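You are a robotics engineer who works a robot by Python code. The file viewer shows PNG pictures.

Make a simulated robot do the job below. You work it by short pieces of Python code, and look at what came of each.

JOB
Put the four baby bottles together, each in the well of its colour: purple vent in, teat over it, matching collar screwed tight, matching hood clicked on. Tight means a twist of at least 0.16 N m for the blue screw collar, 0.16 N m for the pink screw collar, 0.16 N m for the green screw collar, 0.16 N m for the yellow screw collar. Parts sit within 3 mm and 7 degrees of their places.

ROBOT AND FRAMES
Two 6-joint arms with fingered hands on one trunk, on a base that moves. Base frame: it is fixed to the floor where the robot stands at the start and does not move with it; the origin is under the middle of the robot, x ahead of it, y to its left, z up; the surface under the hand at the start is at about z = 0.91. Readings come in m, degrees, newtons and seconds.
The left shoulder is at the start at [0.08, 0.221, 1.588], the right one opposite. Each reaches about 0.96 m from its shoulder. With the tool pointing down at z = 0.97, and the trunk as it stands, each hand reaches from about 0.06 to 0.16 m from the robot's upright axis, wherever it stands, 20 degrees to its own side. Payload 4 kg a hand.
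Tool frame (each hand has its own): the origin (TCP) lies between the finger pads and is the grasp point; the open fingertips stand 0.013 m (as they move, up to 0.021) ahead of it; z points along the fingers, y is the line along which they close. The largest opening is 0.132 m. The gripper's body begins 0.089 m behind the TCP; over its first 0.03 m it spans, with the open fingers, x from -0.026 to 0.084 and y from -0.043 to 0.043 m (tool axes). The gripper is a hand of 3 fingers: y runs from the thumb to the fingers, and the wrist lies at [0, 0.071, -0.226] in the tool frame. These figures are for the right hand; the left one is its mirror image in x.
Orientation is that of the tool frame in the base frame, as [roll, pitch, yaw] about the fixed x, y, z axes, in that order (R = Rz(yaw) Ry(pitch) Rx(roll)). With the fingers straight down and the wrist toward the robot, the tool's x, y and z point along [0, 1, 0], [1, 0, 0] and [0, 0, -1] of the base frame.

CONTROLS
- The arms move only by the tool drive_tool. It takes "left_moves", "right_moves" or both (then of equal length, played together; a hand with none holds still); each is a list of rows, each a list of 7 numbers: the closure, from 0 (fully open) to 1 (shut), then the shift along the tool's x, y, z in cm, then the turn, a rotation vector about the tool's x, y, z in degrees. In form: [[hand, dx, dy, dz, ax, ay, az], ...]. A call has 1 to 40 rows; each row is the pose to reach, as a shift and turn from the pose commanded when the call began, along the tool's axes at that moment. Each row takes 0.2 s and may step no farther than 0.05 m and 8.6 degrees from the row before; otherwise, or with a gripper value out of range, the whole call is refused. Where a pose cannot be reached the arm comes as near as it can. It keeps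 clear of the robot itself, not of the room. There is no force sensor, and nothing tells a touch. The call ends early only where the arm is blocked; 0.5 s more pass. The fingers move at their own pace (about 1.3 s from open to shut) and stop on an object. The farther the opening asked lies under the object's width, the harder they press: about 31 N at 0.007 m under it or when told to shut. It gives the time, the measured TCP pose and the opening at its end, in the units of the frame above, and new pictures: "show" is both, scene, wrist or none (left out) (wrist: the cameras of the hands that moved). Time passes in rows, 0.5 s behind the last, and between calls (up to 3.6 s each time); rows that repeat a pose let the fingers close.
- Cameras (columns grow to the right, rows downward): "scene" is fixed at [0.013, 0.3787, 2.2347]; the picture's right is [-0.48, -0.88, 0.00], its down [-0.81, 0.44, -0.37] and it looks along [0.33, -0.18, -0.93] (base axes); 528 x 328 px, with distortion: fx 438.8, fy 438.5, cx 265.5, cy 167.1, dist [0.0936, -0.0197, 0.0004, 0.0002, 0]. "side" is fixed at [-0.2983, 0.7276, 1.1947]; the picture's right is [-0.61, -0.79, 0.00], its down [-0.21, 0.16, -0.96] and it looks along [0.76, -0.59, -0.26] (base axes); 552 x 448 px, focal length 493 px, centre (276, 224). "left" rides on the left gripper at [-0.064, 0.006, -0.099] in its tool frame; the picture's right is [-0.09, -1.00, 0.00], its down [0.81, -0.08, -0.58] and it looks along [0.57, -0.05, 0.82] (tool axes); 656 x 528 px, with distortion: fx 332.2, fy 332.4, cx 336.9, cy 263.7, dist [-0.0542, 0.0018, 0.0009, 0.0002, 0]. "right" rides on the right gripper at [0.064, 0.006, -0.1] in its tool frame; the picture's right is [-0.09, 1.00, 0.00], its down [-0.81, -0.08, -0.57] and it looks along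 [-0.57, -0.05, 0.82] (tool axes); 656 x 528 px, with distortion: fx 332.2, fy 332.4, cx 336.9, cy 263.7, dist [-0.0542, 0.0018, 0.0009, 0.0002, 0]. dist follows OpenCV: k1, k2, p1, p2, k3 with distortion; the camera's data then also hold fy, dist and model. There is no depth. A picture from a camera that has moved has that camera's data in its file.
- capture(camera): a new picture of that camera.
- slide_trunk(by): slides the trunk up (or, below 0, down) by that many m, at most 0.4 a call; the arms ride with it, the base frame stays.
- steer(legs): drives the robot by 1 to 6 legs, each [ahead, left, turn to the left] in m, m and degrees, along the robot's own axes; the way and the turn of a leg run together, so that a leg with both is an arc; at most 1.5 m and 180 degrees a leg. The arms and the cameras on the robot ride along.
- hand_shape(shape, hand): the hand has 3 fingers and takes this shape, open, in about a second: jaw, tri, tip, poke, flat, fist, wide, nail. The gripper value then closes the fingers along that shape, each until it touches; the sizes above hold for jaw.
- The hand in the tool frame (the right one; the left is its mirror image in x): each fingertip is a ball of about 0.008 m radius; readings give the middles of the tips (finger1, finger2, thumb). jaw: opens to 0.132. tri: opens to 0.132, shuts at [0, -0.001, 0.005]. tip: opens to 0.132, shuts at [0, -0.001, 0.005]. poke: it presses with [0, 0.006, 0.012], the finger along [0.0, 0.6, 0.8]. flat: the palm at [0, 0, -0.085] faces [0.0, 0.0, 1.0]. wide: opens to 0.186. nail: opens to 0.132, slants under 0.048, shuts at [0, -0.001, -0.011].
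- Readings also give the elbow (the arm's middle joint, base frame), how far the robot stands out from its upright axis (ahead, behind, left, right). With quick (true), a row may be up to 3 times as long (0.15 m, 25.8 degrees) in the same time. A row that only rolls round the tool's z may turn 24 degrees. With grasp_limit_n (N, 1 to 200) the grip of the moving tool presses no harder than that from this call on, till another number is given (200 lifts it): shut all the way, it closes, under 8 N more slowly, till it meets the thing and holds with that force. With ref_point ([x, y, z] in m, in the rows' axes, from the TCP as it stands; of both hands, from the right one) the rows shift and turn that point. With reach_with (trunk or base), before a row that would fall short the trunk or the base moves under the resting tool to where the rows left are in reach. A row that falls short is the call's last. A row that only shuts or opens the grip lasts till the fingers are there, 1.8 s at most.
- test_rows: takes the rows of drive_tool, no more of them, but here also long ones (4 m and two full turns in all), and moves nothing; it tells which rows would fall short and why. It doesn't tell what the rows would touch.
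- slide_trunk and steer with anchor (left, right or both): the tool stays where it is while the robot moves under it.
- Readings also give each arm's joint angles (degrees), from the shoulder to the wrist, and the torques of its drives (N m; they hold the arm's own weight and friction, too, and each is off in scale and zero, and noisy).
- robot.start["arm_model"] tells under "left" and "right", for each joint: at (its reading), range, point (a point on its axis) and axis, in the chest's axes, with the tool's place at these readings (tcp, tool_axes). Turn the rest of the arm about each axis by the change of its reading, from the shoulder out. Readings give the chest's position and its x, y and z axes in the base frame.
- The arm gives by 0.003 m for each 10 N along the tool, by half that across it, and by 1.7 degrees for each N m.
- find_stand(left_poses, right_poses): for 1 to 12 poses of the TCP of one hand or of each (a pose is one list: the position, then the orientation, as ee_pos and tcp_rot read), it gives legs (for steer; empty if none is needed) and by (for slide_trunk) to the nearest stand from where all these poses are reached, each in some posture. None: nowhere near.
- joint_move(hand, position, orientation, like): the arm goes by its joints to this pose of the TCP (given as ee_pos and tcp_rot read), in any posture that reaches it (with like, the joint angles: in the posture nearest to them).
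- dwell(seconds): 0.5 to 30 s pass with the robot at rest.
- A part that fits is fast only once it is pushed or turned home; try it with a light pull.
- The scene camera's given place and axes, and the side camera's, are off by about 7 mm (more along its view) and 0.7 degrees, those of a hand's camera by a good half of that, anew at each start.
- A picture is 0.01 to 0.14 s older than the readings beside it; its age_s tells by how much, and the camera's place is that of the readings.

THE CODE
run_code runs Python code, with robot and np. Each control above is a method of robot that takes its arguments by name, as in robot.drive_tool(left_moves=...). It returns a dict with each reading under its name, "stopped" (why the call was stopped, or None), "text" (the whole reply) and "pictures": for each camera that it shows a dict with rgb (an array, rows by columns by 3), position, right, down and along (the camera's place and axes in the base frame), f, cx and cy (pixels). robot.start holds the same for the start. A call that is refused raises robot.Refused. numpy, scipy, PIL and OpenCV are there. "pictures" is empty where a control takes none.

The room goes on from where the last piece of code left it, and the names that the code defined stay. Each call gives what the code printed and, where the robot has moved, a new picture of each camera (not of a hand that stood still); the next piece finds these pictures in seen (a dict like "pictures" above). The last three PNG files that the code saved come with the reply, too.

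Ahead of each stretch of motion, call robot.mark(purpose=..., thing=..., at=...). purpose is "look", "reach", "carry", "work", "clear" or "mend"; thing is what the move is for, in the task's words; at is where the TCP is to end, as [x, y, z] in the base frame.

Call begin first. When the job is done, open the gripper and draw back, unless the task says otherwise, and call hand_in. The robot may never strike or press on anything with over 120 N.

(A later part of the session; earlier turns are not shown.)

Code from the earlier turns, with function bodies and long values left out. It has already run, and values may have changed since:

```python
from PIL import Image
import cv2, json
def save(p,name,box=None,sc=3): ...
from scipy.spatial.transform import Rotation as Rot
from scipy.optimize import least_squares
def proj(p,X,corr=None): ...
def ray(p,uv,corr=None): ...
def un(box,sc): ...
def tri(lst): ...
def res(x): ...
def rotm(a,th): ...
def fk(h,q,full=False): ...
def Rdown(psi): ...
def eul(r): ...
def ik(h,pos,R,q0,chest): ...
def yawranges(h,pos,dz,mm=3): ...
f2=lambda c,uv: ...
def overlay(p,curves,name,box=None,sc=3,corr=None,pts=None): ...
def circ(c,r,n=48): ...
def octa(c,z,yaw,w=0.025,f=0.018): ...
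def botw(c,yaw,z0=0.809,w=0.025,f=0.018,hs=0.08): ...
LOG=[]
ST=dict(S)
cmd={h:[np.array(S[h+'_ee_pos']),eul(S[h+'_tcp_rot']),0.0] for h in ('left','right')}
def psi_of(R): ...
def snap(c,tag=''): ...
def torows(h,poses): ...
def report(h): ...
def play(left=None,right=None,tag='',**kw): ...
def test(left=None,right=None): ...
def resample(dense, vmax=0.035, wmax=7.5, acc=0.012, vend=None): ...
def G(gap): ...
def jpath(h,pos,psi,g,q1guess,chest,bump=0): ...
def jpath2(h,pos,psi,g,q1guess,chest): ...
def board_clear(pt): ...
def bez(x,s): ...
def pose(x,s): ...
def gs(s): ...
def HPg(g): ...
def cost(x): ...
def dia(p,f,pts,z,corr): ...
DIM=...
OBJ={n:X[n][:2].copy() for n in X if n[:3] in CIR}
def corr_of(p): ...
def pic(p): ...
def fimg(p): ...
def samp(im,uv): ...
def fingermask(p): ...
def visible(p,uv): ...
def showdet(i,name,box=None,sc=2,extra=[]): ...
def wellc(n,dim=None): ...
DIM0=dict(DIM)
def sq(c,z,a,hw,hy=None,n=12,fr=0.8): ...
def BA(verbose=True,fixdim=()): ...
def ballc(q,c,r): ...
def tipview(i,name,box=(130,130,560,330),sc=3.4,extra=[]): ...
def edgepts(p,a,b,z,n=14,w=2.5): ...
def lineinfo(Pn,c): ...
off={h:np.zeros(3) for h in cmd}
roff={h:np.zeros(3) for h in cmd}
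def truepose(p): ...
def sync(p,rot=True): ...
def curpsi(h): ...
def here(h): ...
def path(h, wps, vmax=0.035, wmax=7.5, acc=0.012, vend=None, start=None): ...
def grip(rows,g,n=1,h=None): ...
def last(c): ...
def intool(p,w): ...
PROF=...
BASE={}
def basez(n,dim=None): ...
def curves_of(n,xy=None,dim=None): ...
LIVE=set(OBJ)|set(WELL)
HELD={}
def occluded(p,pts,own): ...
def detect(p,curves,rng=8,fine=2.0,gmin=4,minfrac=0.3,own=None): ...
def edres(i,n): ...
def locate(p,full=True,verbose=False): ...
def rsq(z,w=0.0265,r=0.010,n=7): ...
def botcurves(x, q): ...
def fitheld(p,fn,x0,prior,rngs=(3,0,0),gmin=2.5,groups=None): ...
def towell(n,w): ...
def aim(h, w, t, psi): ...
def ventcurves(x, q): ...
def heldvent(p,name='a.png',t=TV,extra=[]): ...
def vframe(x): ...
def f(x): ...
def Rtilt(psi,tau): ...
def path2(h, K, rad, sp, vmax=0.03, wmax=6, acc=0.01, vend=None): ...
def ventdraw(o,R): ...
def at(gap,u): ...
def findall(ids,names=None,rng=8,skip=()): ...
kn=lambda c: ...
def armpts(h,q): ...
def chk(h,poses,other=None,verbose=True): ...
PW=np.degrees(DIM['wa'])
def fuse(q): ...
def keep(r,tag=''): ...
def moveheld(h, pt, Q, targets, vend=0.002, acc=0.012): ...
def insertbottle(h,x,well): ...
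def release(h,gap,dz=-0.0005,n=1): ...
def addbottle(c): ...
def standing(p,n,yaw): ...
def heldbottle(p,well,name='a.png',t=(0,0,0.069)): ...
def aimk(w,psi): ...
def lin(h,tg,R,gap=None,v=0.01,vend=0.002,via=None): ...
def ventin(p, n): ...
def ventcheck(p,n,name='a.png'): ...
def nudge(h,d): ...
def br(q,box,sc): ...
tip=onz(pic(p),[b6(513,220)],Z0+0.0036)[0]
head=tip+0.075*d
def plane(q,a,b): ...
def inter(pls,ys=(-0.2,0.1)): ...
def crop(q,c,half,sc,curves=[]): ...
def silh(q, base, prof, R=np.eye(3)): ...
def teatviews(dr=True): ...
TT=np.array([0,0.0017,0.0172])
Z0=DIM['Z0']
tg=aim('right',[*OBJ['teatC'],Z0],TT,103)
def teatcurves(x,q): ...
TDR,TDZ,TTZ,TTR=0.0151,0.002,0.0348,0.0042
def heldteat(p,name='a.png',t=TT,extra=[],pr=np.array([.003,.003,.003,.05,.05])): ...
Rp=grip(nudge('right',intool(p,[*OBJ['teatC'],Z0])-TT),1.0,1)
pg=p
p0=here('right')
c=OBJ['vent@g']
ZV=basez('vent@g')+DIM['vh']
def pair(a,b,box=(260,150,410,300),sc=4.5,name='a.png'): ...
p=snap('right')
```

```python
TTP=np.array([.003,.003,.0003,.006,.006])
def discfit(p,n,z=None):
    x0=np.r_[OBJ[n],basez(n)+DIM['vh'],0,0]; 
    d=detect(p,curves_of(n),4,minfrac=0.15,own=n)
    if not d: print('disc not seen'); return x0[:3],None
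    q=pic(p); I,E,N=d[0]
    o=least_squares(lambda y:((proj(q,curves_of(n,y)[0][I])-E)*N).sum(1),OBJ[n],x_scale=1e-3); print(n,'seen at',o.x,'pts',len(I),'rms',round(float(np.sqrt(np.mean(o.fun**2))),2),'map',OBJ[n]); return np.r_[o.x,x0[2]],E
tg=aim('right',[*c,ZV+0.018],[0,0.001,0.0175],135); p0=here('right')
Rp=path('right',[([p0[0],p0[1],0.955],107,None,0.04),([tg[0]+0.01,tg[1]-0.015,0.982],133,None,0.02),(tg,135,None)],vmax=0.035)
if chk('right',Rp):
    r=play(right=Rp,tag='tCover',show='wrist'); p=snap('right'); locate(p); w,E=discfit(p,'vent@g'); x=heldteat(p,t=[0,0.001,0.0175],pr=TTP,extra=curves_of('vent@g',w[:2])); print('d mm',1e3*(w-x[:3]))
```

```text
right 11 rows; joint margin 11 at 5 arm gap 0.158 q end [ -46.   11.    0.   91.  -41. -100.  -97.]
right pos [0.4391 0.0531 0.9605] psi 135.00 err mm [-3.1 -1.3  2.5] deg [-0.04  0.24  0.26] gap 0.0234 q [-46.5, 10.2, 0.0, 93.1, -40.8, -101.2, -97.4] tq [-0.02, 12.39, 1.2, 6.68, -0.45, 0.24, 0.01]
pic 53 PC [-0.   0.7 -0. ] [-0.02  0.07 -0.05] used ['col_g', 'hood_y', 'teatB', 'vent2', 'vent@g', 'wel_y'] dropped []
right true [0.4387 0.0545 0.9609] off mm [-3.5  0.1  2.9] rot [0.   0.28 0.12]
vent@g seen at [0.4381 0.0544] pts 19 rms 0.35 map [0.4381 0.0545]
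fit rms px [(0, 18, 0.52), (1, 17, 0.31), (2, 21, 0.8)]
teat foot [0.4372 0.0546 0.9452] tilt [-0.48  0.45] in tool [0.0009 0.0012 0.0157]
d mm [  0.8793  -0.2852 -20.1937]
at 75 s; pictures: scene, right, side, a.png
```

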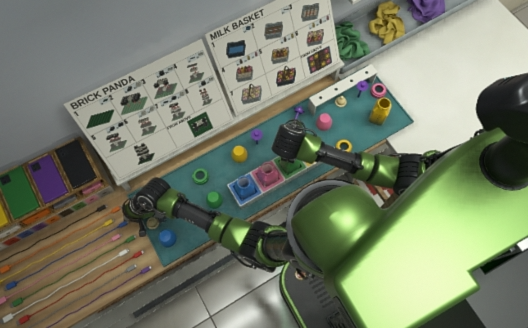

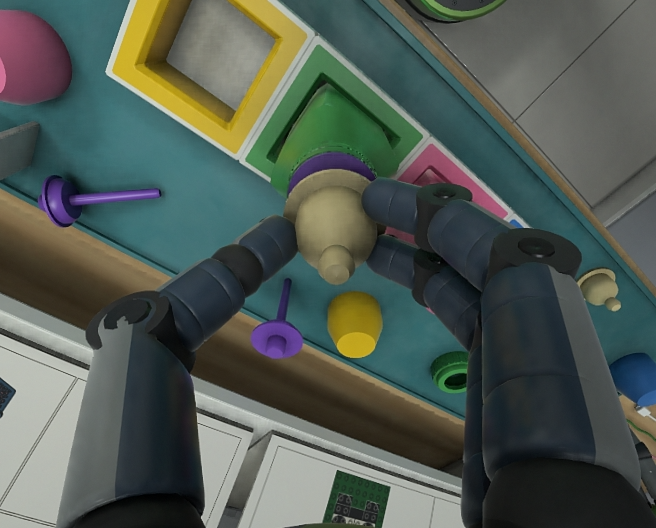

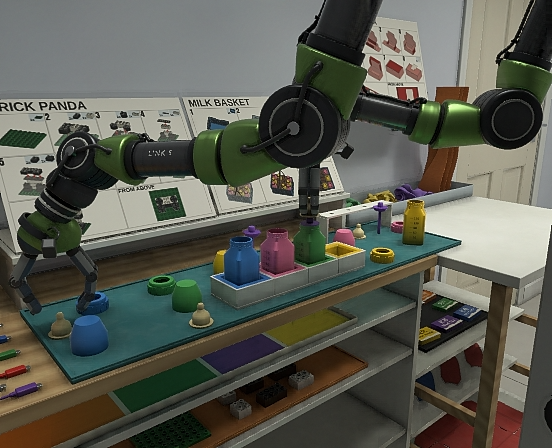

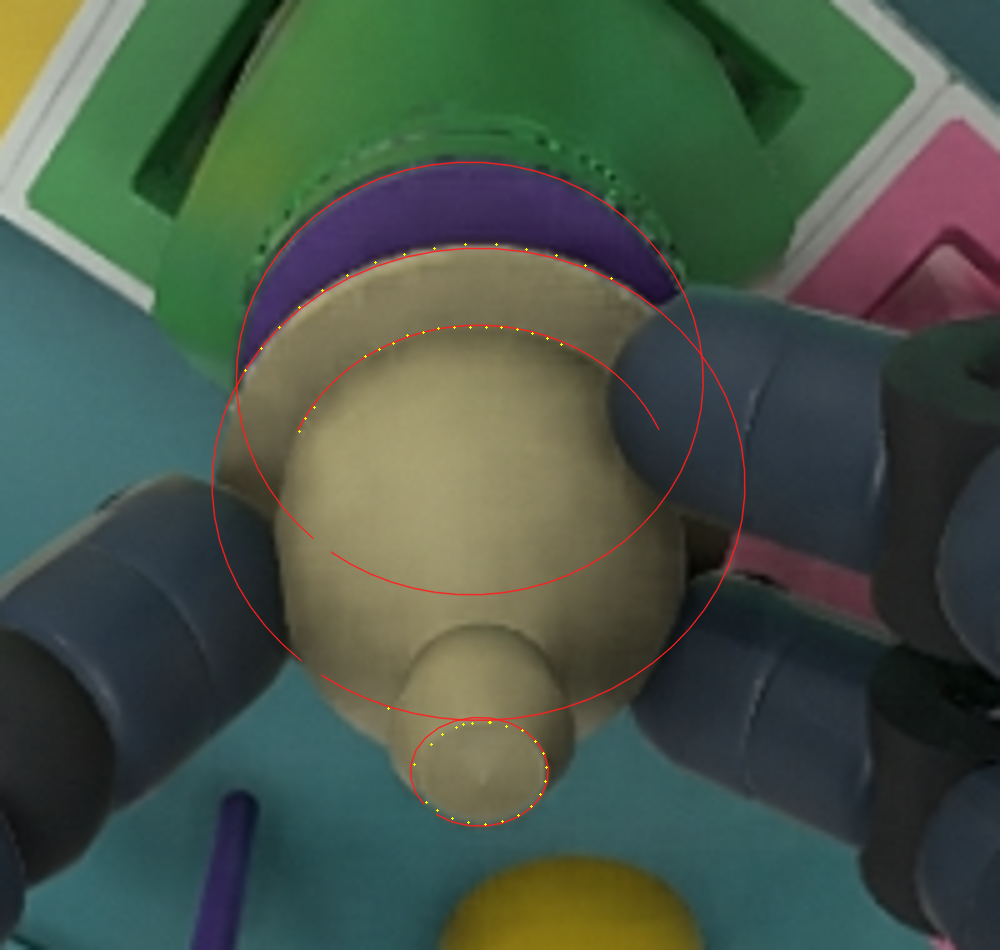

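```python
def setteat(h,p,w,x,tz=0.0175):
    o,R=truepose(p); est=0.5*(x[:3]+o+R@[0,0.001,tz]); est[2]=o[2]-tz
    return moveheld(h,est,np.eye(3),[([w[0],w[1],w[2]+0.010],0.006),([w[0],w[1],w[2]-0.0002],0.005)],vend=0.0015)
Rp=setteat('right',p,w,x); r=play(right=Rp,tag='tCdown',show='wrist'); p=last('right'); locate(p,False); x=heldteat(p,'b.png',t=[0,0.001,0.0175],pr=TTP,extra=curves_of('vent@g'))
```

```text
right pos [0.4381 0.0528 0.9438] psi 134.80 err mm [-4.6 -1.   4.4] deg [ 0.03 -0.11  0.06] gap 0.0235 q [-46.4, 9.9, 0.0, 90.6, -40.8, -98.8, -95.6] tq [0.34, 10.95, 0.97, 5.94, -0.11, 0.32, 0.01]
pic 54 PC [0.9 0.2 0. ] [-0.17 -0.08  0.11] used ['hood_y', 'teatB', 'vent2', 'wel_y'] dropped ['vent@g']
right true [0.4395 0.053  0.9438] off mm [-3.3 -0.9  4.3] rot [-0.14 -0.18  0.2 ]
fit rms px [(0, 21, 0.58), (1, 14, 0.57), (2, 20, 0.31)]
teat foot [0.4384 0.0532 0.9261] tilt [-1.8   1.83] in tool [0.0006 0.001  0.0176]
at 76 s; pictures: scene, right, side, b.png
```

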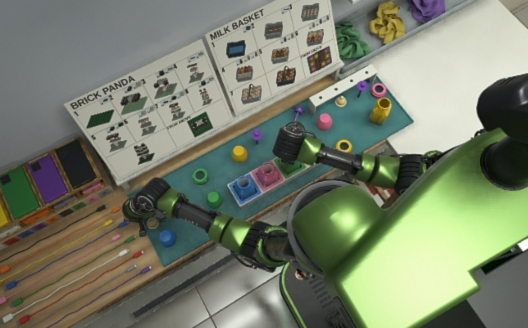

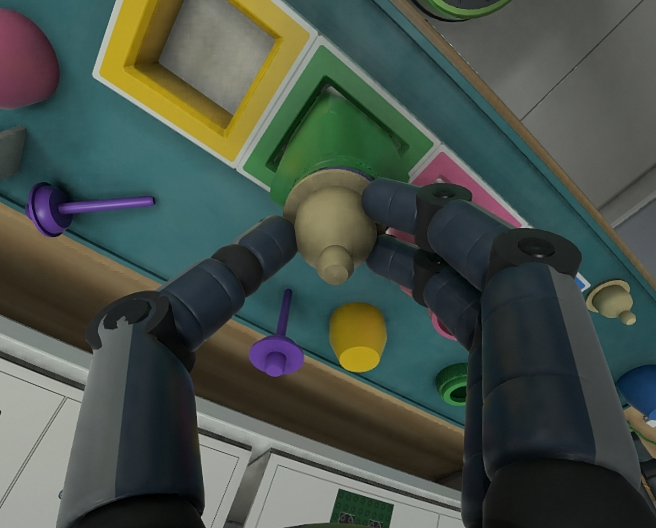

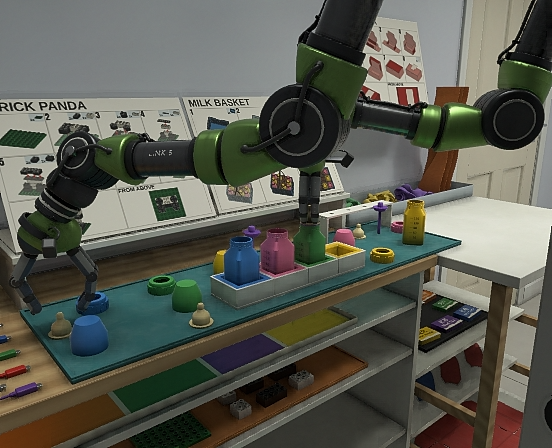

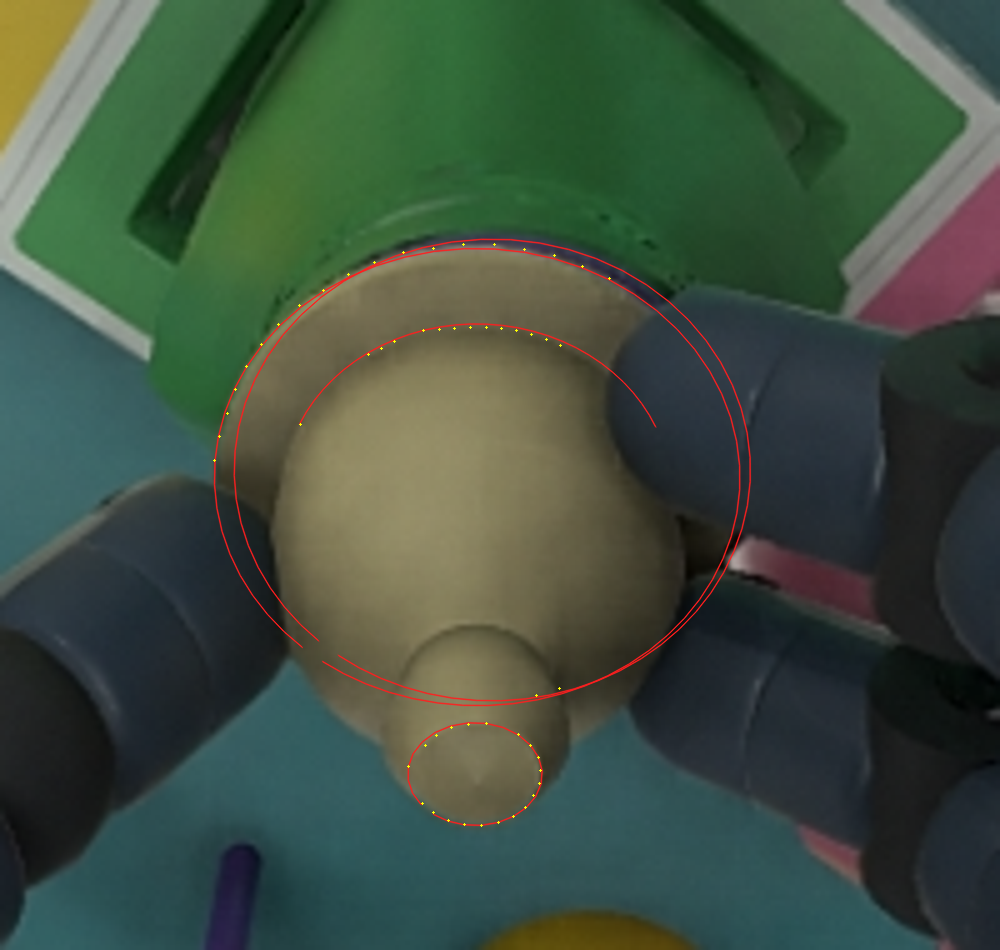

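```python
def addteat(c,xy):
    LIVE.discard('vent@'+c); OBJ['teat@'+c]=np.array(xy[:2]); BASE['teat@'+c]=('wf','ts'); LIVE.add('teat@'+c)
DIM['ts']=DIM0['ts']=0.1102
p0=here('right'); by=OBJ['bot_y']; rel=release('right',0.036,dz=0.0005)
Rp=rel+path('right',[([p0[0],p0[1],0.995],135,0.04,0.015,0.02),([by[0],by[1]+0.02,0.985],133,0.07,0.04),([*by,0.945],133,0.07)],start=rel[-1],vmax=0.045)
if chk('right',Rp):
    robot.mark(purpose='reach',thing='yellow baby bottle (after letting go of the teat)',at=[*by,0.878])
    r=play(right=Rp,tag='overy',show='wrist'); HELD.pop('right'); addteat('g',x); p=snap('right'); locate(p); xs=standing(p,'bot_y',133); save(snap('side'),'b.png',(215,180,375,290),8)
```

```text
right 18 rows; joint margin 11 at 5 arm gap 0.158 q end [   8.   -7.    0.  110.  -25.  -71. -139.]
right pos [ 0.4509 -0.3187  0.9426] psi 132.70 err mm [-4.7 -1.   1.9] deg [-0.13 -0.04 -0.1 ] gap 0.0692 q [8.4, -8.3, 0.0, 111.1, -25.1, -71.5, -139.8] tq [-0.98, 7.73, 0.98, 6.93, -0.39, 0.52, 0.05]
pic 56 PC [-0.1 -0.1  0.2] [ 0.01 -0.05  0.04] used ['bot_y', 'col_p', 'hole1', 'hole2', 'hole3', 'hood_p', 'teatD', 'vent4'] dropped []
right true [ 0.4517 -0.3189  0.9435] off mm [-3.9 -1.2  2.8] rot [-0.06 -0.09 -0.08]
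fit rms px [(0, 60, 0.13), (1, 53, 0.3), (2, 24, 0.48), (3, 24, 0.34), (4, 24, 0.31)]
bot_y [ 0.4521 -0.3191  0.8093] 128.2031327253249
at 81 s; pictures: scene, right, side, b.png
```

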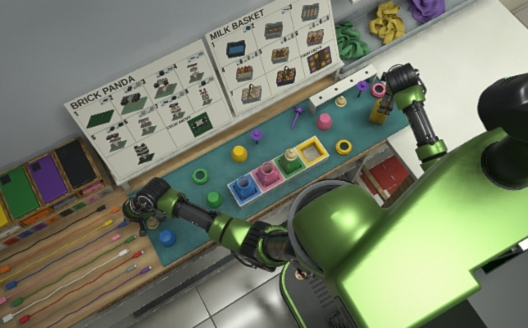

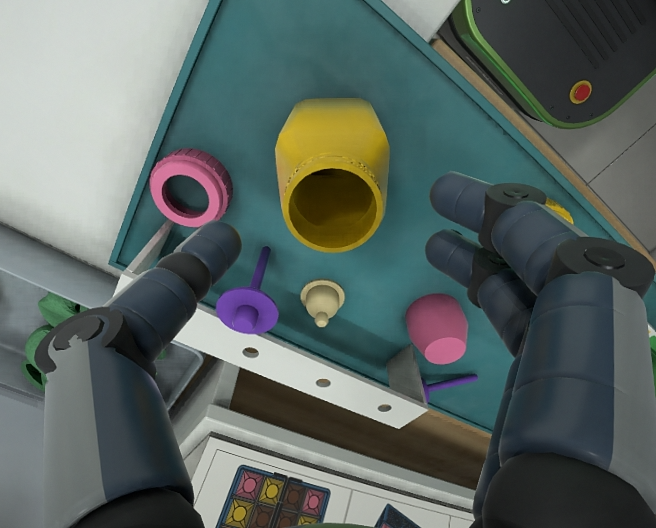

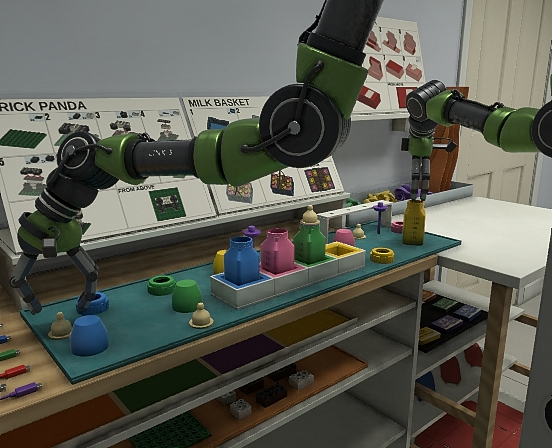

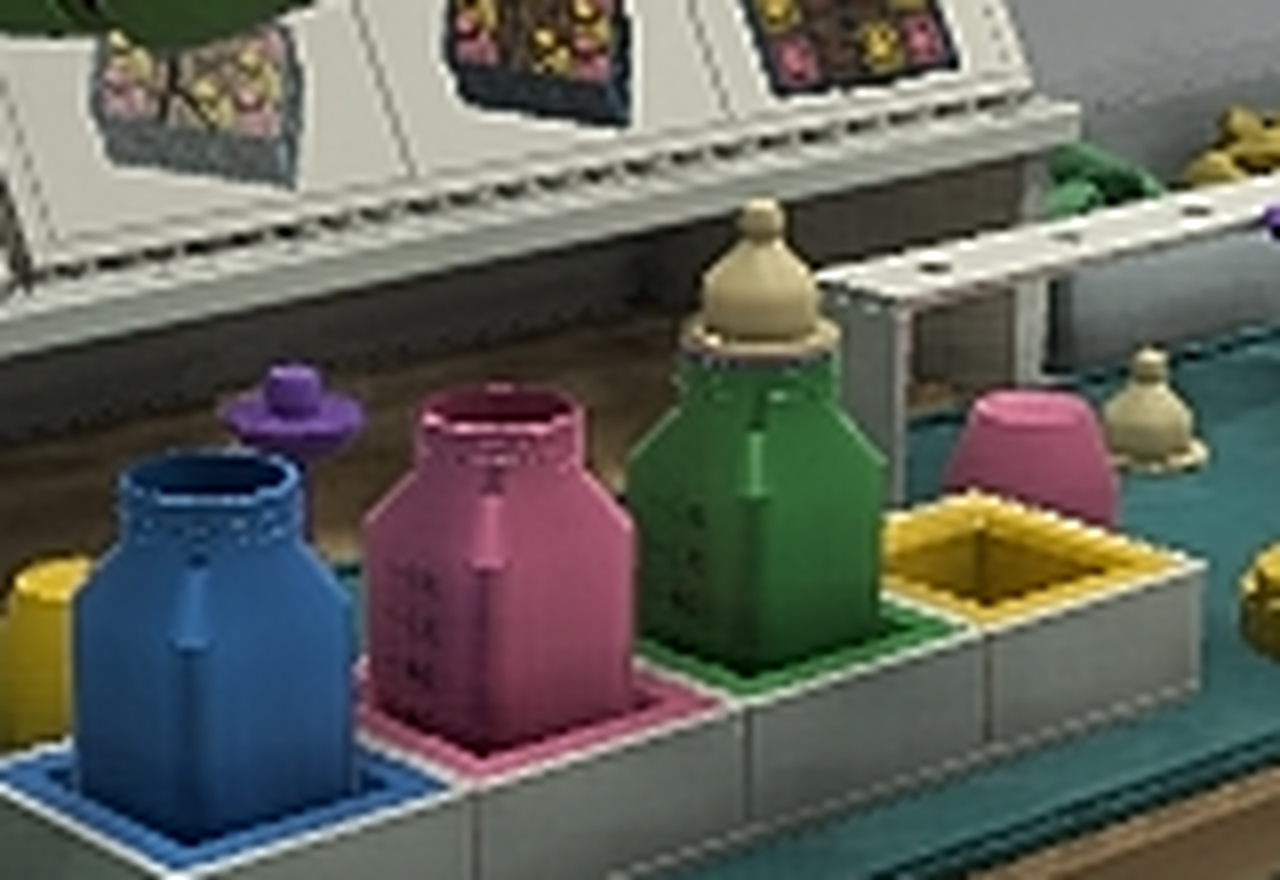

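```python
ya=np.degrees(xs[5])+0.5; tg=aim('right',[*xs[:2],DIM['Z0']],[0,0,0.069],ya)
Rp=path('right',[(tg+[0,0,0.04],ya,0.069,0.01),(tg,ya,0.067)],vmax=0.022,vend=0.002); Rp=grip(Rp,1.0,1)
if chk('right',Rp):
    r=play(right=Rp,tag='gripy',grasp_limit_n=15); LIVE.discard('bot_y'); HELD['right']=('bot',np.array([0,0,0.069]))
    wy=wellc('wel_y'); p0=here('right')
    Rp=path('right',[([p0[0],p0[1],0.945],ya+1,None,0.03),([wy[0],wy[1]-0.01,0.948],180+PW,None,0.02),([*wy,0.923],180+PW,None)],vmax=0.04)
    if chk('right',Rp) and 0.046<ST['right_finger_gap']<0.054:
        robot.mark(purpose='carry',thing='yellow baby bottle',at=[*wy,0.883])
        r=play(right=Rp,tag='overy',show='wrist'); p=last('right'); locate(p); x=heldbottle(p,'wel_y')
```

```text
right 7 rows; joint margin 35 at 0 arm gap 0.292 q end [   7.   -7.    0.   98.  -30.  -64. -129.]
right pos [ 0.4521 -0.3195  0.8776] psi 129.00 err mm [-3.8 -1.6  2.5] deg [-0.03  0.19  0.22] gap 0.0498 q [7.8, -7.7, 0.0, 99.7, -29.3, -63.9, -130.4] tq [-0.37, 6.74, 1.29, 8.62, -0.27, 0.53, 0.15]
right 14 rows; joint margin 23 at 11 arm gap 0.253 q end [ -32.   -5.    0.  104.  -21.  -64. -147.]
right pos [ 0.4441 -0.0355  0.9221] psi -178.10 err mm [-1.9 -2.3  1.9] deg [ 0.14 -0.19 -0.11] gap 0.0495 q [-32.1, -6.0, 0.0, 105.4, -20.8, -64.6, -146.7] tq [-0.06, 7.42, 0.9, 7.55, -0.05, 0.73, 0.06]
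pic 58 PC [0.1 0.8 0.4] [0.01 0.03 0.05] used ['bot@p', 'col_b', 'col_g', 'hood_b', 'hood_y', 'teat@g', 'teatA', 'teatB', 'wel_y'] dropped ['bot@b']
right true [ 0.4429 -0.0344  0.9223] off mm [-3.1 -1.2  2.1] rot [ 0.18 -0.16 -0.03]
fit rms px [(0, 44, 0.33), (1, 39, 0.31)]
fit rms px [(0, 60, 0.23), (1, 54, 0.43), (2, 23, 0.84), (3, 20, 0.52), (4, 24, 0.47)]
foot [ 0.4431 -0.0329  0.854 ] tilt [ 1.25 -0.89] yaw 0.58 in tool [-0.0012 -0.0001  0.0683] d mm [-0.9 -1.5]
at 87 s; pictures: scene, right, side, a.png
```

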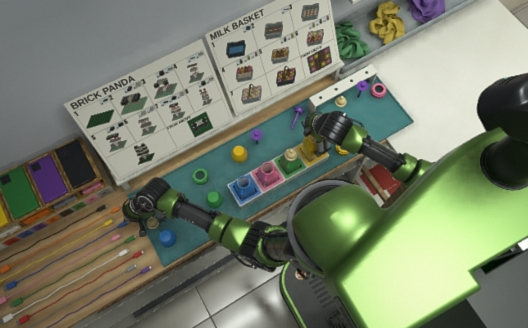

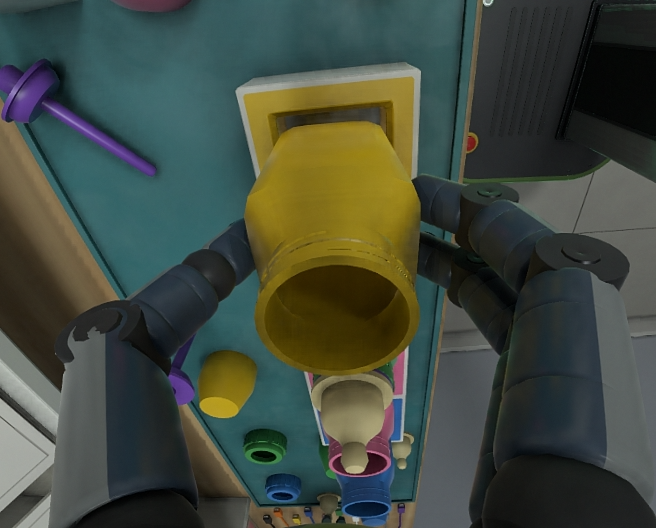

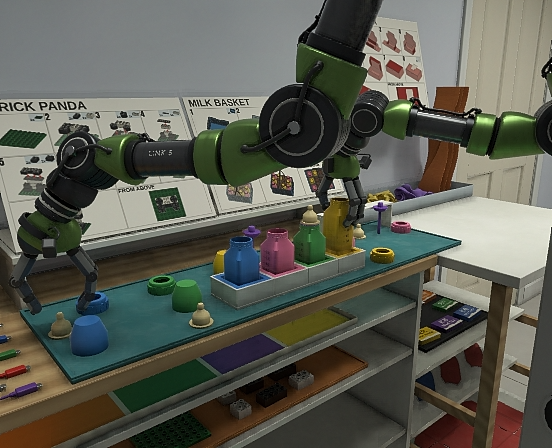

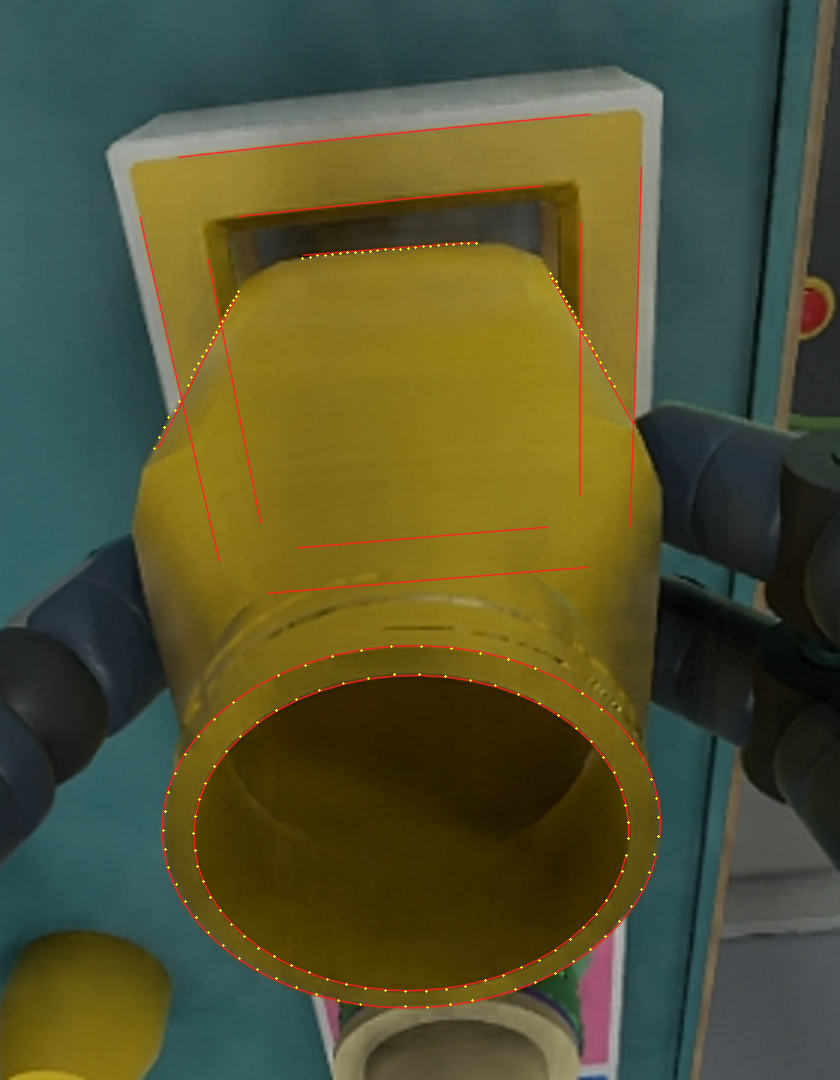

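```python
x[5]+=np.radians(1.0); Rp=insertbottle('right',x,'wel_y'); r=play(right=Rp,tag='iny',show='wrist'); p=last('right'); locate(p,False); print('foot z',truepose(p)[0][2]-0.0685,'floor',DIM['Z0']+DIM['wf'])
def lying(y):
    # y: head xyz, heading of the stem, its drop, plug depth, plug foot radius, stem length
    s=np.array([np.cos(y[3])*np.cos(y[4]),np.sin(y[3])*np.cos(y[4]),-np.sin(y[4])]); a=np.cross([0,0,1],s); a/=np.linalg.norm(a); return s,np.array([a,np.cross(s,a),s]).T
def lycurves(y,q):
    s,R=lying(y); T=lambda a:np.array(a)@R.T+y[:3]; c=R.T@(q['position']-y[:3]); n=np.array([-c[1],c[0],0]); n/=np.linalg.norm(n); a0=np.arctan2(c[1],c[0])
    arc=lambda r,z,w:T(np.c_[r*np.cos(a0+np.linspace(-w,w,30)),r*np.sin(a0+np.linspace(-w,w,30)),np.full(30,z)])
    return [arc(DIM['vr'],0,1.4),arc(DIM['vr'],0.002,1.4),arc(y[6],y[5],1.4)]+[T(k*0.0036*n+np.outer(np.linspace(0.022,0.072,20),[0,0,1])) for k in (1,-1)]+[T(circ([0,0,y[7]],0.0036,12)),T(circ([0,0,-0.0123],0.006,24))]
yv=np.r_[0.6083,-0.0830,Z0+0.020,np.radians(128.8),np.radians(12.8),0.010,0.014,0.075]; ids=[46,47,49,51,53,54,58]
for it,rng in enumerate((3,1,0)):
    DS=[]
    for i in ids:
        cs=lycurves(yv,pic(LOG[i]))
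        for g in ([0,1,2],[3,4]):
            d=detect(LOG[i],[cs[k] for k in g],rng,fine=1.5,gmin=3,minfrac=0.2)
            if d: DS+=[(i,k,e) for k,e in zip(g,d) if len(e[0])]
    QQ={i:pic(LOG[i]) for i in ids}
    def f(y):
        C={i:lycurves(y,QQ[i]) for i in ids}; return np.concatenate([((proj(QQ[i],C[i][k][e[0]])-e[1])*e[2]).sum(1) for i,k,e in DS]+[[(y[7]-0.075)*1e4]])
    o=least_squares(f,yv,loss='soft_l1',f_scale=.5,x_scale=[1e-3]*3+[.02,.02]+[1e-3]*3); yv=o.x
print(yv[:3],np.degrees(yv[3:5]),yv[5:],np.sqrt(np.mean(o.fun**2)))
s,_=lying(yv); Image.fromarray(np.hstack([crop(LOG[i],yv[:3]+s*0.025,100,3.5,lycurves(yv,QQ[i])) for i in (47,54)])).save('a.png')
```

```text
right pos [ 0.4412 -0.0342  0.8824] psi -177.42 err mm [-4.9 -1.   1.6] deg [-0.05 -0.13  0.13] gap 0.0495 q [-32.6, -5.3, 0.0, 98.3, -22.4, -60.1, -145.0] tq [-1.57, 7.18, 1.33, 6.71, -0.17, 0.45, 0.12]
pic 59 PC [ 0.7  0.2 -0. ] [-0.01 -0.07  0.04] used ['col_g', 'hood_y', 'teat@g', 'teatB', 'wel_y'] dropped []
right true [ 0.4421 -0.0344  0.8832] off mm [-4.  -1.2  2.4] rot [-0.04 -0.23  0.18]
foot z 0.8147044942447165 floor 0.8148149703273201
[ 0.6095 -0.0852  0.8278] [127.8682  12.6072] [0.0099 0.0144 0.075 ] 0.3451845257045624
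at 88 s; pictures: scene, right, side, a.png
```

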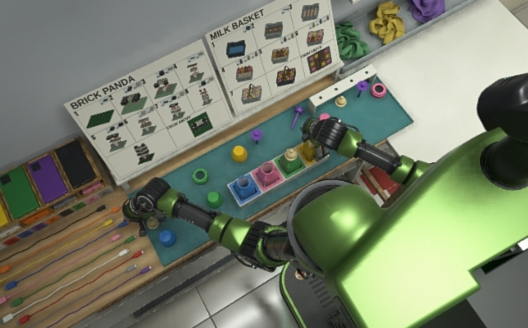

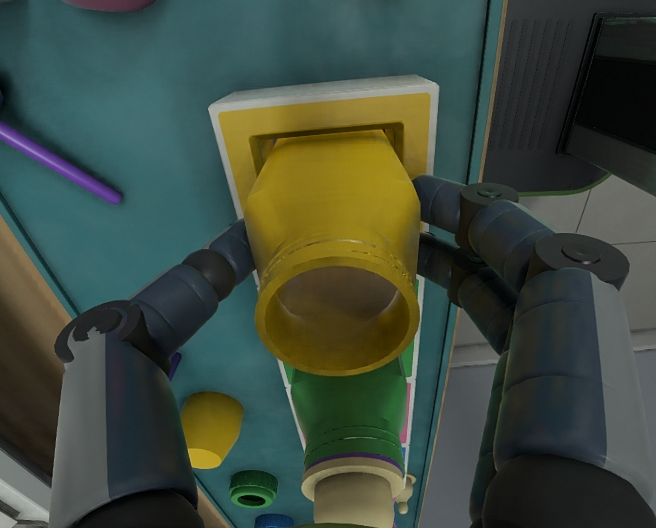

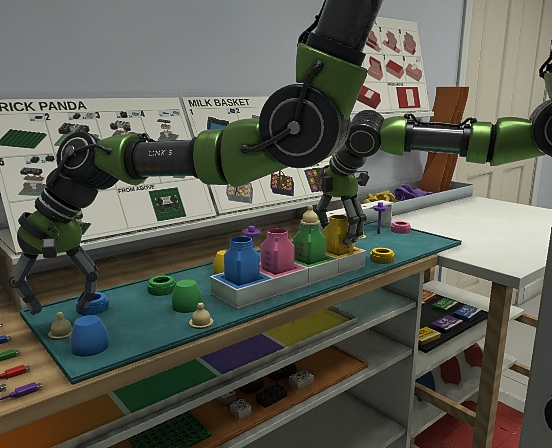

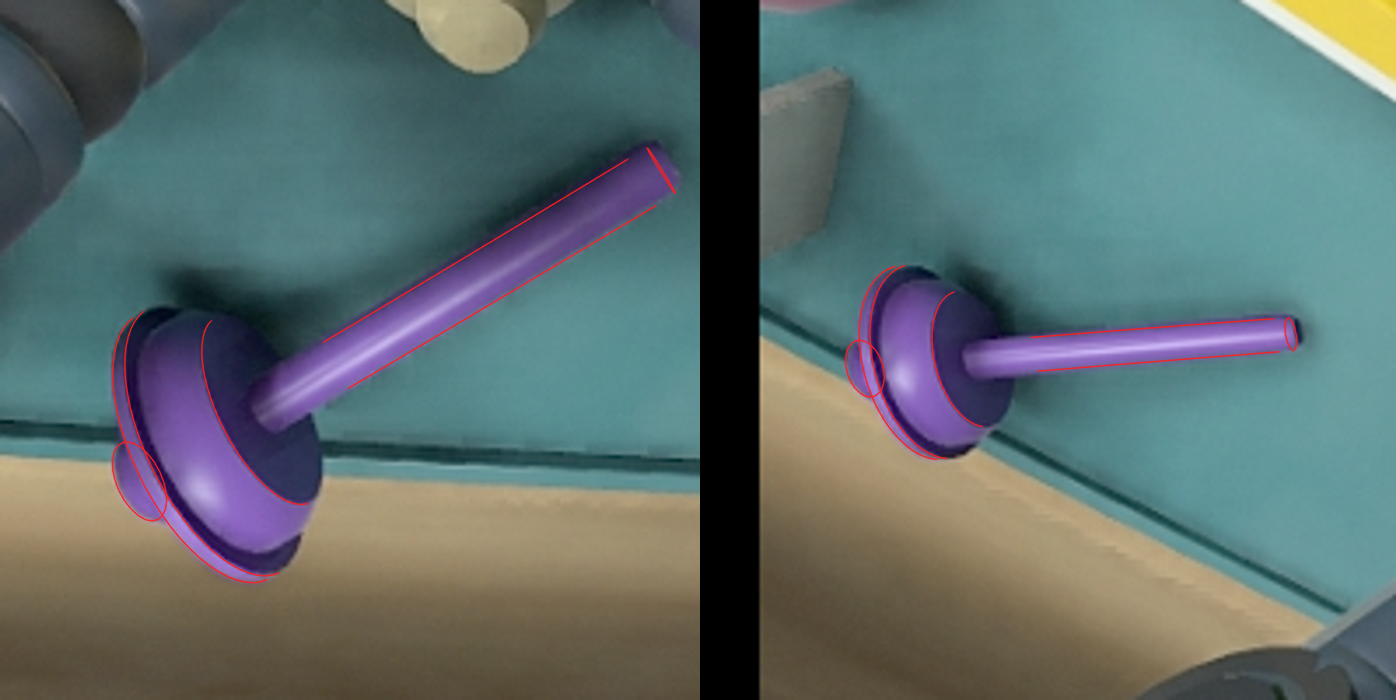

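```python
def toolpt(i,uv,xp):
    q=LOG[i]; o,R=q[q['cam']+'_pose']; t,v=ray(pic({k:a for k,a in q.items() if k!='id'}),[uv]); t=R.T@(t-o); v=R.T@v[0]; return t+v*(xp-t[0])/v[0]
for i,th,fd,fk_ in ((47,(104,322),(477,194),(566,249)),(49,(120,317),(446,192),(536,246)),(33,(81,333),(514,192),(602,256)),(8,(72,336),(540,194),(620,261))):
    print(i,LOG[i]['right_tips'][0][1],'thumb knuckle',toolpt(i,th,0.0105),'finger distal',toolpt(i,fd,0.021),'finger knuckle',toolpt(i,fk_,0.022))
print(toolpt(47,(68,345),0.0105),toolpt(47,(140,300),0.0105),toolpt(47,(608,262),0.022))
```

```text
47 0.0282 thumb knuckle [ 0.0105 -0.0541 -0.0442] finger distal [ 0.021   0.0426 -0.0141] finger knuckle [ 0.022   0.0501 -0.0445]
49 0.0186 thumb knuckle [ 0.0105 -0.0506 -0.0427] finger distal [ 0.021   0.0347 -0.0113] finger knuckle [ 0.022   0.0448 -0.0427]
33 0.0419 thumb knuckle [ 0.0105 -0.0581 -0.0475] finger distal [ 0.021   0.0527 -0.0146] finger knuckle [ 0.022   0.0555 -0.0478]
8 0.0501 thumb knuckle [ 0.0105 -0.06   -0.0483] finger distal [ 0.021   0.0588 -0.017 ] finger knuckle [ 0.022   0.0578 -0.0497]
[ 0.0105 -0.0591 -0.0511] [ 0.0105 -0.0483 -0.0368] [ 0.022   0.0554 -0.0498]
at 88 s; pictures: none, as the robot has not moved
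```

```python
def handsph(h,g):
    gap=max(0.132*(1-g),0.0); yf=0.008+gap/2; xs=[0.008,0.0186,0.0282,0.042,0.05,0.074]; S_=[]
    def chain(pts):
        for a,b in zip(pts[:-1],pts[1:]):
            for s in np.linspace(0,1,5)[:-1]: S_.append(np.array(a)+s*(np.array(b)-np.array(a)))
    for x in (.012,-.012): chain([(x,yf,.005,.008),(x,np.interp(yf,xs,[.026,.0347,.0426,.0527,.0588,.076]),-.013,.0097),(x,np.interp(yf,xs,[.039,.0448,.0501,.0555,.0578,.066]),-.044,.0115),(x,.03,-.088,.011)])
    chain([(0,-yf-.001,.004,.009),(0,-yf-.001-np.interp(yf,xs,[.014,.012,.0095,.007,.005,0]),-.013,.0105),(0,-np.interp(yf,xs,[.046,.0506,.0541,.0581,.06,.068]),-.044,.0125),(0,-.03,-.088,.012)])
    sx=1 if h=='right' else -1
    S_+=[(0,.018,-.114,.028),(0,-.018,-.114,.028),(0,0,-.114,.028),(sx*.066,.006,-.106,.019),(sx*.045,.006,-.115,.012),(0,.03,-.17,.042),(0,.071,-.226,.055)]
    return np.array(S_)
def boxd(c,lo,hi): return np.linalg.norm(np.maximum(np.maximum(np.array(lo)-c,c-np.array(hi)),0),axis=1)
def clear(h,p,R,g,skip=(),gap=None,extra=None):
    Sx=handsph(h,g if gap is None else G(gap))
    if extra is not None: Sx=np.vstack([Sx,extra])
    c=p+Sx[:,:3]@R.T; r=Sx[:,3]; D={}
    cs=c.copy(); cs[:,0]+=0.0345*(c[:,1]+0.122)
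    D['shelf']=boxd(cs,[0.6469,-0.29,0.895],[0.9,0.6,0.9085]); D['board']=np.where((c[:,2]>0.9)&(c[:,1]>-0.33),(0.663+(c[:,2]-0.912)*0.535-cs[:,0])*0.88,1)
    D['rack']=np.minimum.reduce([boxd(cs,[0.5706,-0.3866,0.878],[0.610,-0.1225,0.8822]),boxd(cs,[0.5706,-0.127,0.8],[0.610,-0.1225,0.8822]),boxd(cs,[0.5706,-0.3866,0.8],[0.610,-0.382,0.8822])])
    D['mat']=c[:,2]-DIM['Z0']; D['wells']=boxd(cs,[0.4452-.044,-0.0785,0.8],[0.4452+.044,0.273,DIM['Z0']+.0385])
    items=[(n,n[:3],np.r_[OBJ[n],basez(n)]) for n in LIVE if n[:3] in PROF]
    for n,k,b in items:
        if n in skip: continue
        pf=np.array(PROF[k]); z=np.linspace(0,pf[-1,0],40); rr=np.interp(z,pf[:,0],pf[:,1]); rho=np.hypot(c[:,0]-b[0],c[:,1]-b[1])
        D[n]=np.sqrt(np.maximum(rho[:,None]-rr,0)**2+(c[:,2:3]-b[2]-z)**2).min(1)
    return {k:float((v-r).min()) for k,v in D.items() if k not in skip}
def clearpath(h,poses,skip=(),gap=None,extra=None,n=4):
    W={}; prev=cmd[h]
    for ps in poses:
        for s in (0.33,0.67,1):
            for k,v in clear(h,prev[0]+s*(ps[0]-prev[0])+off[h],ps[1],prev[2]+s*(ps[2]-prev[2]),skip,gap,extra).items(): W[k]=min(W.get(k,9),v)
        prev=ps
    print('clear mm',[(k,round(1e3*v,1)) for k,v in sorted(W.items(),key=lambda a:a[1])[:n]]); return min(W.values())
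hd=yv[:3].copy(); sdir,_=lying(yv); HD=np.degrees(yv[3])
def Bpose(hd,sdir,psi,tau,lean,along,across):
    R=Rot.from_rotvec(sdir*np.radians(lean)).as_matrix()@Rtilt(psi,tau); up=np.cross(R[:,0],sdir); up*=np.sign(up[2])
    return hd+sdir*along+up*across-R@[0,-0.0005,0.0045],R
for tau in (16,20,24):
    for lean in (-10,-6,0,6,10):
        pp,R=Bpose(hd,sdir,HD,tau,lean,-0.0016,0.0005); d=clear('right',pp,R,G(0.031)); print(tau,lean,{k:round(1e3*d[k],1) for k in ('shelf','rack','mat','hood_p','board')},sorted((round(v,3),k) for k,v in d.items())[3])
```

```text
16 -10 {'shelf': 9.5, 'rack': 4.3, 'mat': 2.6, 'hood_p': 49.1, 'board': 29.2} (0.029, 'board')
16 -6 {'shelf': 6.6, 'rack': 7.1, 'mat': 3.4, 'hood_p': 52.5, 'board': 26.0} (0.026, 'board')
16 0 {'shelf': 2.4, 'rack': 11.6, 'mat': 4.6, 'hood_p': 52.4, 'board': 20.7} (0.021, 'board')
16 6 {'shelf': -1.5, 'rack': 14.4, 'mat': 3.4, 'hood_p': 52.4, 'board': 15.0} (0.015, 'board')
16 10 {'shelf': -3.5, 'rack': 14.9, 'mat': 2.6, 'hood_p': 52.5, 'board': 11.0} (0.015, 'rack')
20 -10 {'shelf': 11.9, 'rack': 2.7, 'mat': 1.1, 'hood_p': 47.6, 'board': 32.9} (0.031, 'teat@g')
20 -6 {'shelf': 8.8, 'rack': 6.0, 'mat': 1.9, 'hood_p': 52.5, 'board': 20.1} (0.02, 'board')
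20 0 {'shelf': 4.2, 'rack': 11.0, 'mat': 3.1, 'hood_p': 52.2, 'board': 15.4} (0.015, 'board')
20 6 {'shelf': -0.3, 'rack': 14.8, 'mat': 1.9, 'hood_p': 52.1, 'board': 10.3} (0.015, 'rack')
20 10 {'shelf': -3.1, 'rack': 15.3, 'mat': 1.1, 'hood_p': 52.0, 'board': 14.1} (0.015, 'rack')
24 -10 {'shelf': 14.7, 'rack': 2.3, 'mat': -0.4, 'hood_p': 46.5, 'board': 26.5} (0.015, 'teat@g')
24 -6 {'shelf': 11.5, 'rack': 5.8, 'mat': 0.3, 'hood_p': 52.5, 'board': 23.6} (0.019, 'teat@g')
24 0 {'shelf': 6.6, 'rack': 11.1, 'mat': 1.5, 'hood_p': 52.0, 'board': 18.7} (0.019, 'board')
24 6 {'shelf': 1.6, 'rack': 15.2, 'mat': 0.3, 'hood_p': 51.7, 'board': 13.4} (0.015, 'rack')
24 10 {'shelf': -1.6, 'rack': 15.8, 'mat': -0.4, 'hood_p': 51.6, 'board': 9.7} (0.016, 'rack')
at 88 s; pictures: none, as the robot has not moved
```

```python
from scipy.spatial.transform import Slerp
def path3(h,W,vmax=0.04,wmax=7.5,acc=0.012,vend=None,start=None):
    # W rows: (true pos, true R, closure or None, blend radius, speed)
    c=start or cmd[h]; K=[(c[0],c[1],c[2])]; rad=[0]; sp=[vmax]; Ro=Rot.from_rotvec(-roff[h]).as_matrix()
    for w in W:
        w=list(w)+[None]*(5-len(w)); K.append((np.array(w[0],float)-off[h],Ro@w[1],K[-1][2] if w[2] is None else w[2])); rad.append(w[3] or 0); sp.append(w[4] or vmax)
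    def mix(a,b,s): return (a[0]+s*(b[0]-a[0]),Rot.from_rotvec(s*Rot.from_matrix(b[1]@a[1].T).as_rotvec()).as_matrix()@a[1],a[2]+s*(b[2]-a[2]))
    L=lambda a,b:max(np.linalg.norm(a[0]-b[0]),1e-6); D=[];cur=K[0]
    for i in range(1,len(K)):
        if i<len(K)-1 and rad[i]>0:
            A=mix(K[i],K[i-1],min(rad[i]/L(K[i],K[i-1]),0.5)); Bq=mix(K[i],K[i+1],min(rad[i]/L(K[i],K[i+1]),0.5))
            D+=[(*mix(cur,A,s),sp[i]) for s in np.linspace(0,1,25)[:-1]]+[(*mix(mix(A,K[i],s),mix(K[i],Bq,s),s),min(max(sp[i],sp[i+1]),np.sqrt(acc*1.5*rad[i])+.004)) for s in np.linspace(0,1,15)[:-1]]; cur=Bq
        else: D+=[(*mix(cur,K[i],s),sp[i]) for s in np.linspace(0,1,25)[:-1]]; cur=K[i]
    D.append((*cur,sp[-1])); return resample(D,vmax,wmax,acc,vend)
pB,RB=Bpose(hd,sdir,HD,16,-6,-0.0016,0.0005); p0=here('right'); rel=release('right',0.07); HELD.pop('right'); addbottle('y')
Rp=rel+path3('right',[([p0[0],p0[1],0.965],Rdown(182),G(0.07),0.02),([0.57,-0.06,0.955],RB,G(0.036),0.04),(pB+[-0.006,0.006,0.042],RB,G(0.032))],start=rel[-1])
clearpath('right',Rp[2:])
if chk('right',Rp):
    robot.mark(purpose='mend',thing='fallen purple vent (after letting go of the yellow bottle)',at=list(pB))
    r=play(right=Rp,tag='overlying',show='wrist'); p=snap('right'); locate(p); overlay(pic(p),lycurves(yv,pic(p)),'a.png',(100,40,560,380),2.8)
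```

```text
clear mm [('bot@y', -9.5), ('rack', 13.9), ('shelf', 13.9), ('board', 22.4)]
right 18 rows; joint margin 24 at 4 arm gap 0.251 q end [-28.  19.   0.  60. -57. -72. -83.]
right pos [ 0.6035 -0.0801  0.874 ] psi 127.41 err mm [-3.5 -1.9  1.7] deg [-0.07  0.08  0.01] gap 0.031 q [-28.3, 17.5, 0.0, 64.0, -57.0, -73.0, -84.0] tq [-0.22, 15.17, 1.95, 6.27, -0.76, 0.16, 0.09]
pic 61 PC [ 0.  -0.2 -0.4] [ 0.01 -0.    0.  ] used ['hole1'] dropped []
right true [ 0.6035 -0.08    0.8743] off mm [-3.4 -1.8  1.9] rot [-0.03  0.04  0.01]
at 93 s; pictures: scene, right, side, a.png
```

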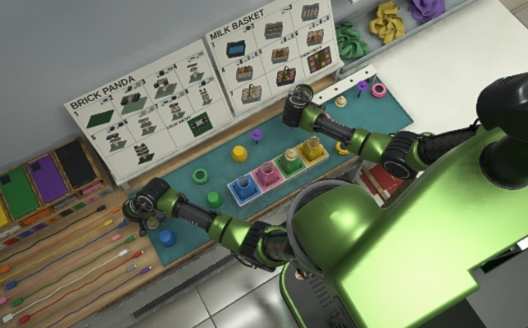

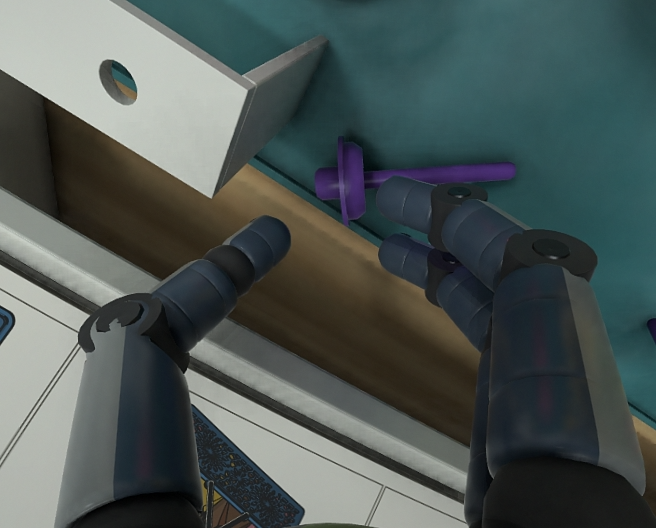

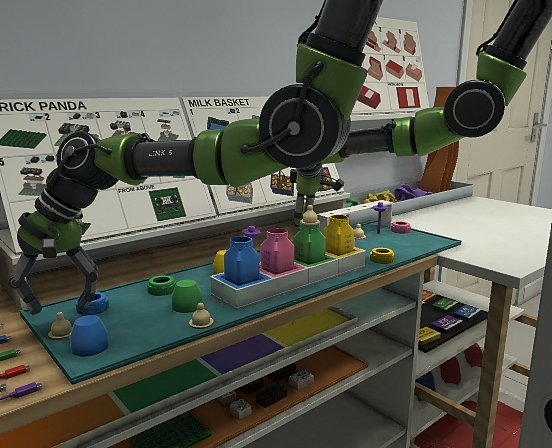

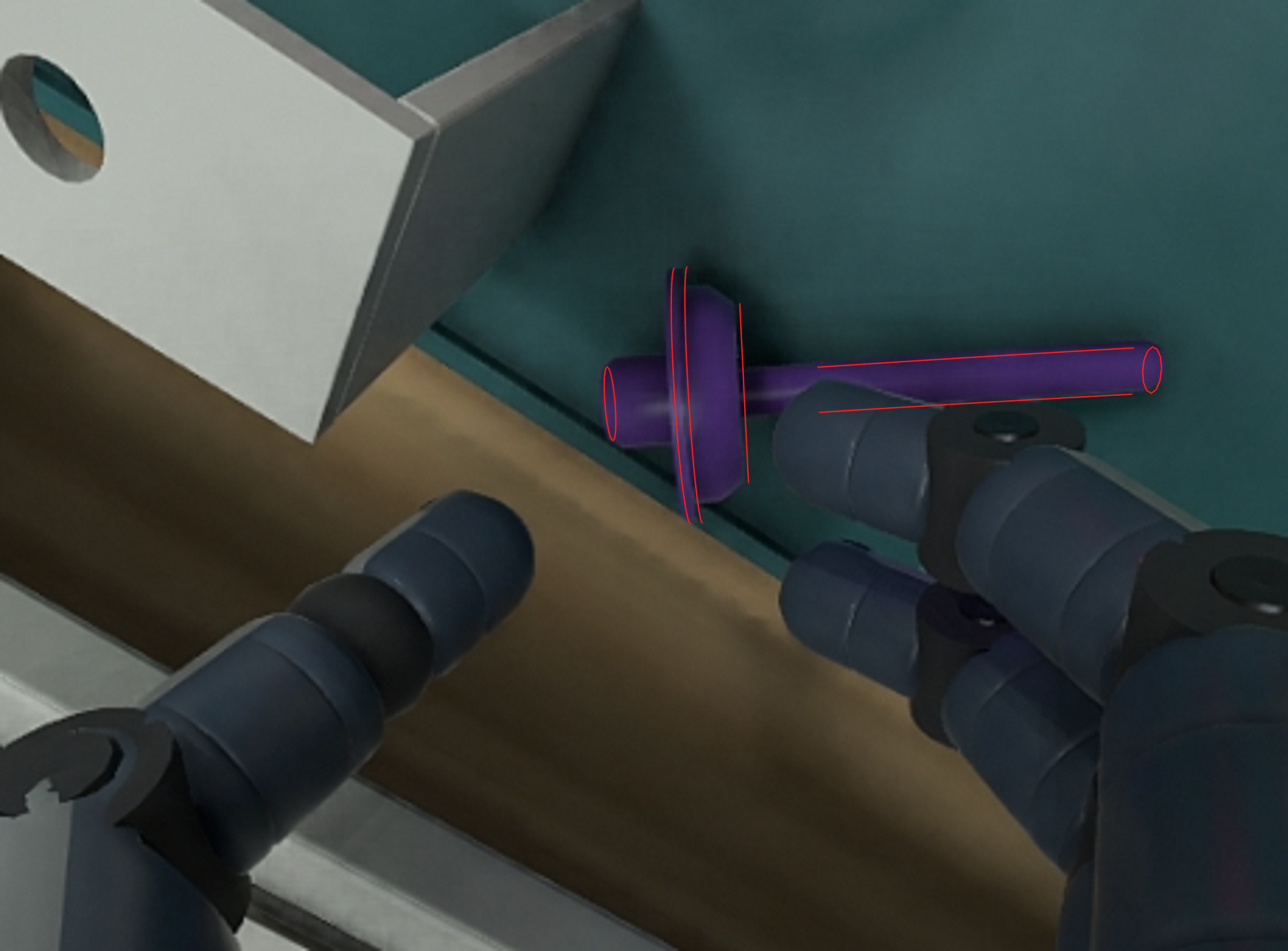

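```python
Rp=path3('right',[(pB+RB@[0,0,-0.026],RB,G(0.031),0.006,0.012),(pB+RB@[0,0,-0.008],RB,G(0.031),0.003,0.01),(pB,RB,G(0.031),0,0.004)],vend=0.002); clearpath('right',Rp)
r=play(right=Rp,tag='atlying',show='wrist'); p=snap('right'); locate(p,False); overlay(pic(p),lycurves(yv,pic(p)),'a.png',(200,100,600,340),3.3); print(intool(p,hd),truepose(p)[1].T@sdir,ST['right_fingertips'])
```

```text
clear mm [('mat', 3.4), ('rack', 6.3), ('shelf', 6.6), ('board', 15.8)]
right pos [ 0.6092 -0.0846  0.834 ] psi 127.41 err mm [-3.1 -1.   3.2] deg [-0.06  0.34 -0.15] gap 0.0316 q [-27.4, 21.0, 0.0, 51.5, -59.8, -67.5, -76.3] tq [-1.17, 16.34, 2.02, 6.91, -0.72, 0.19, 0.11]
pic 63 PC [-0.4  0.1 -0. ] [ 0.   -0.02 -0.01] used ['hole1'] dropped []
right true [ 0.6091 -0.0851  0.8337] off mm [-3.2 -1.5  2.9] rot [-0.02  0.3  -0.09]
[0.0004 0.0013 0.0058] [ 0.0013  0.9984 -0.0562] [[0.0118, 0.0238, 0.0059], [-0.0124, 0.0233, 0.005], [0.0003, -0.0251, 0.004]]
at 95 s; pictures: scene, right, side, a.png
```

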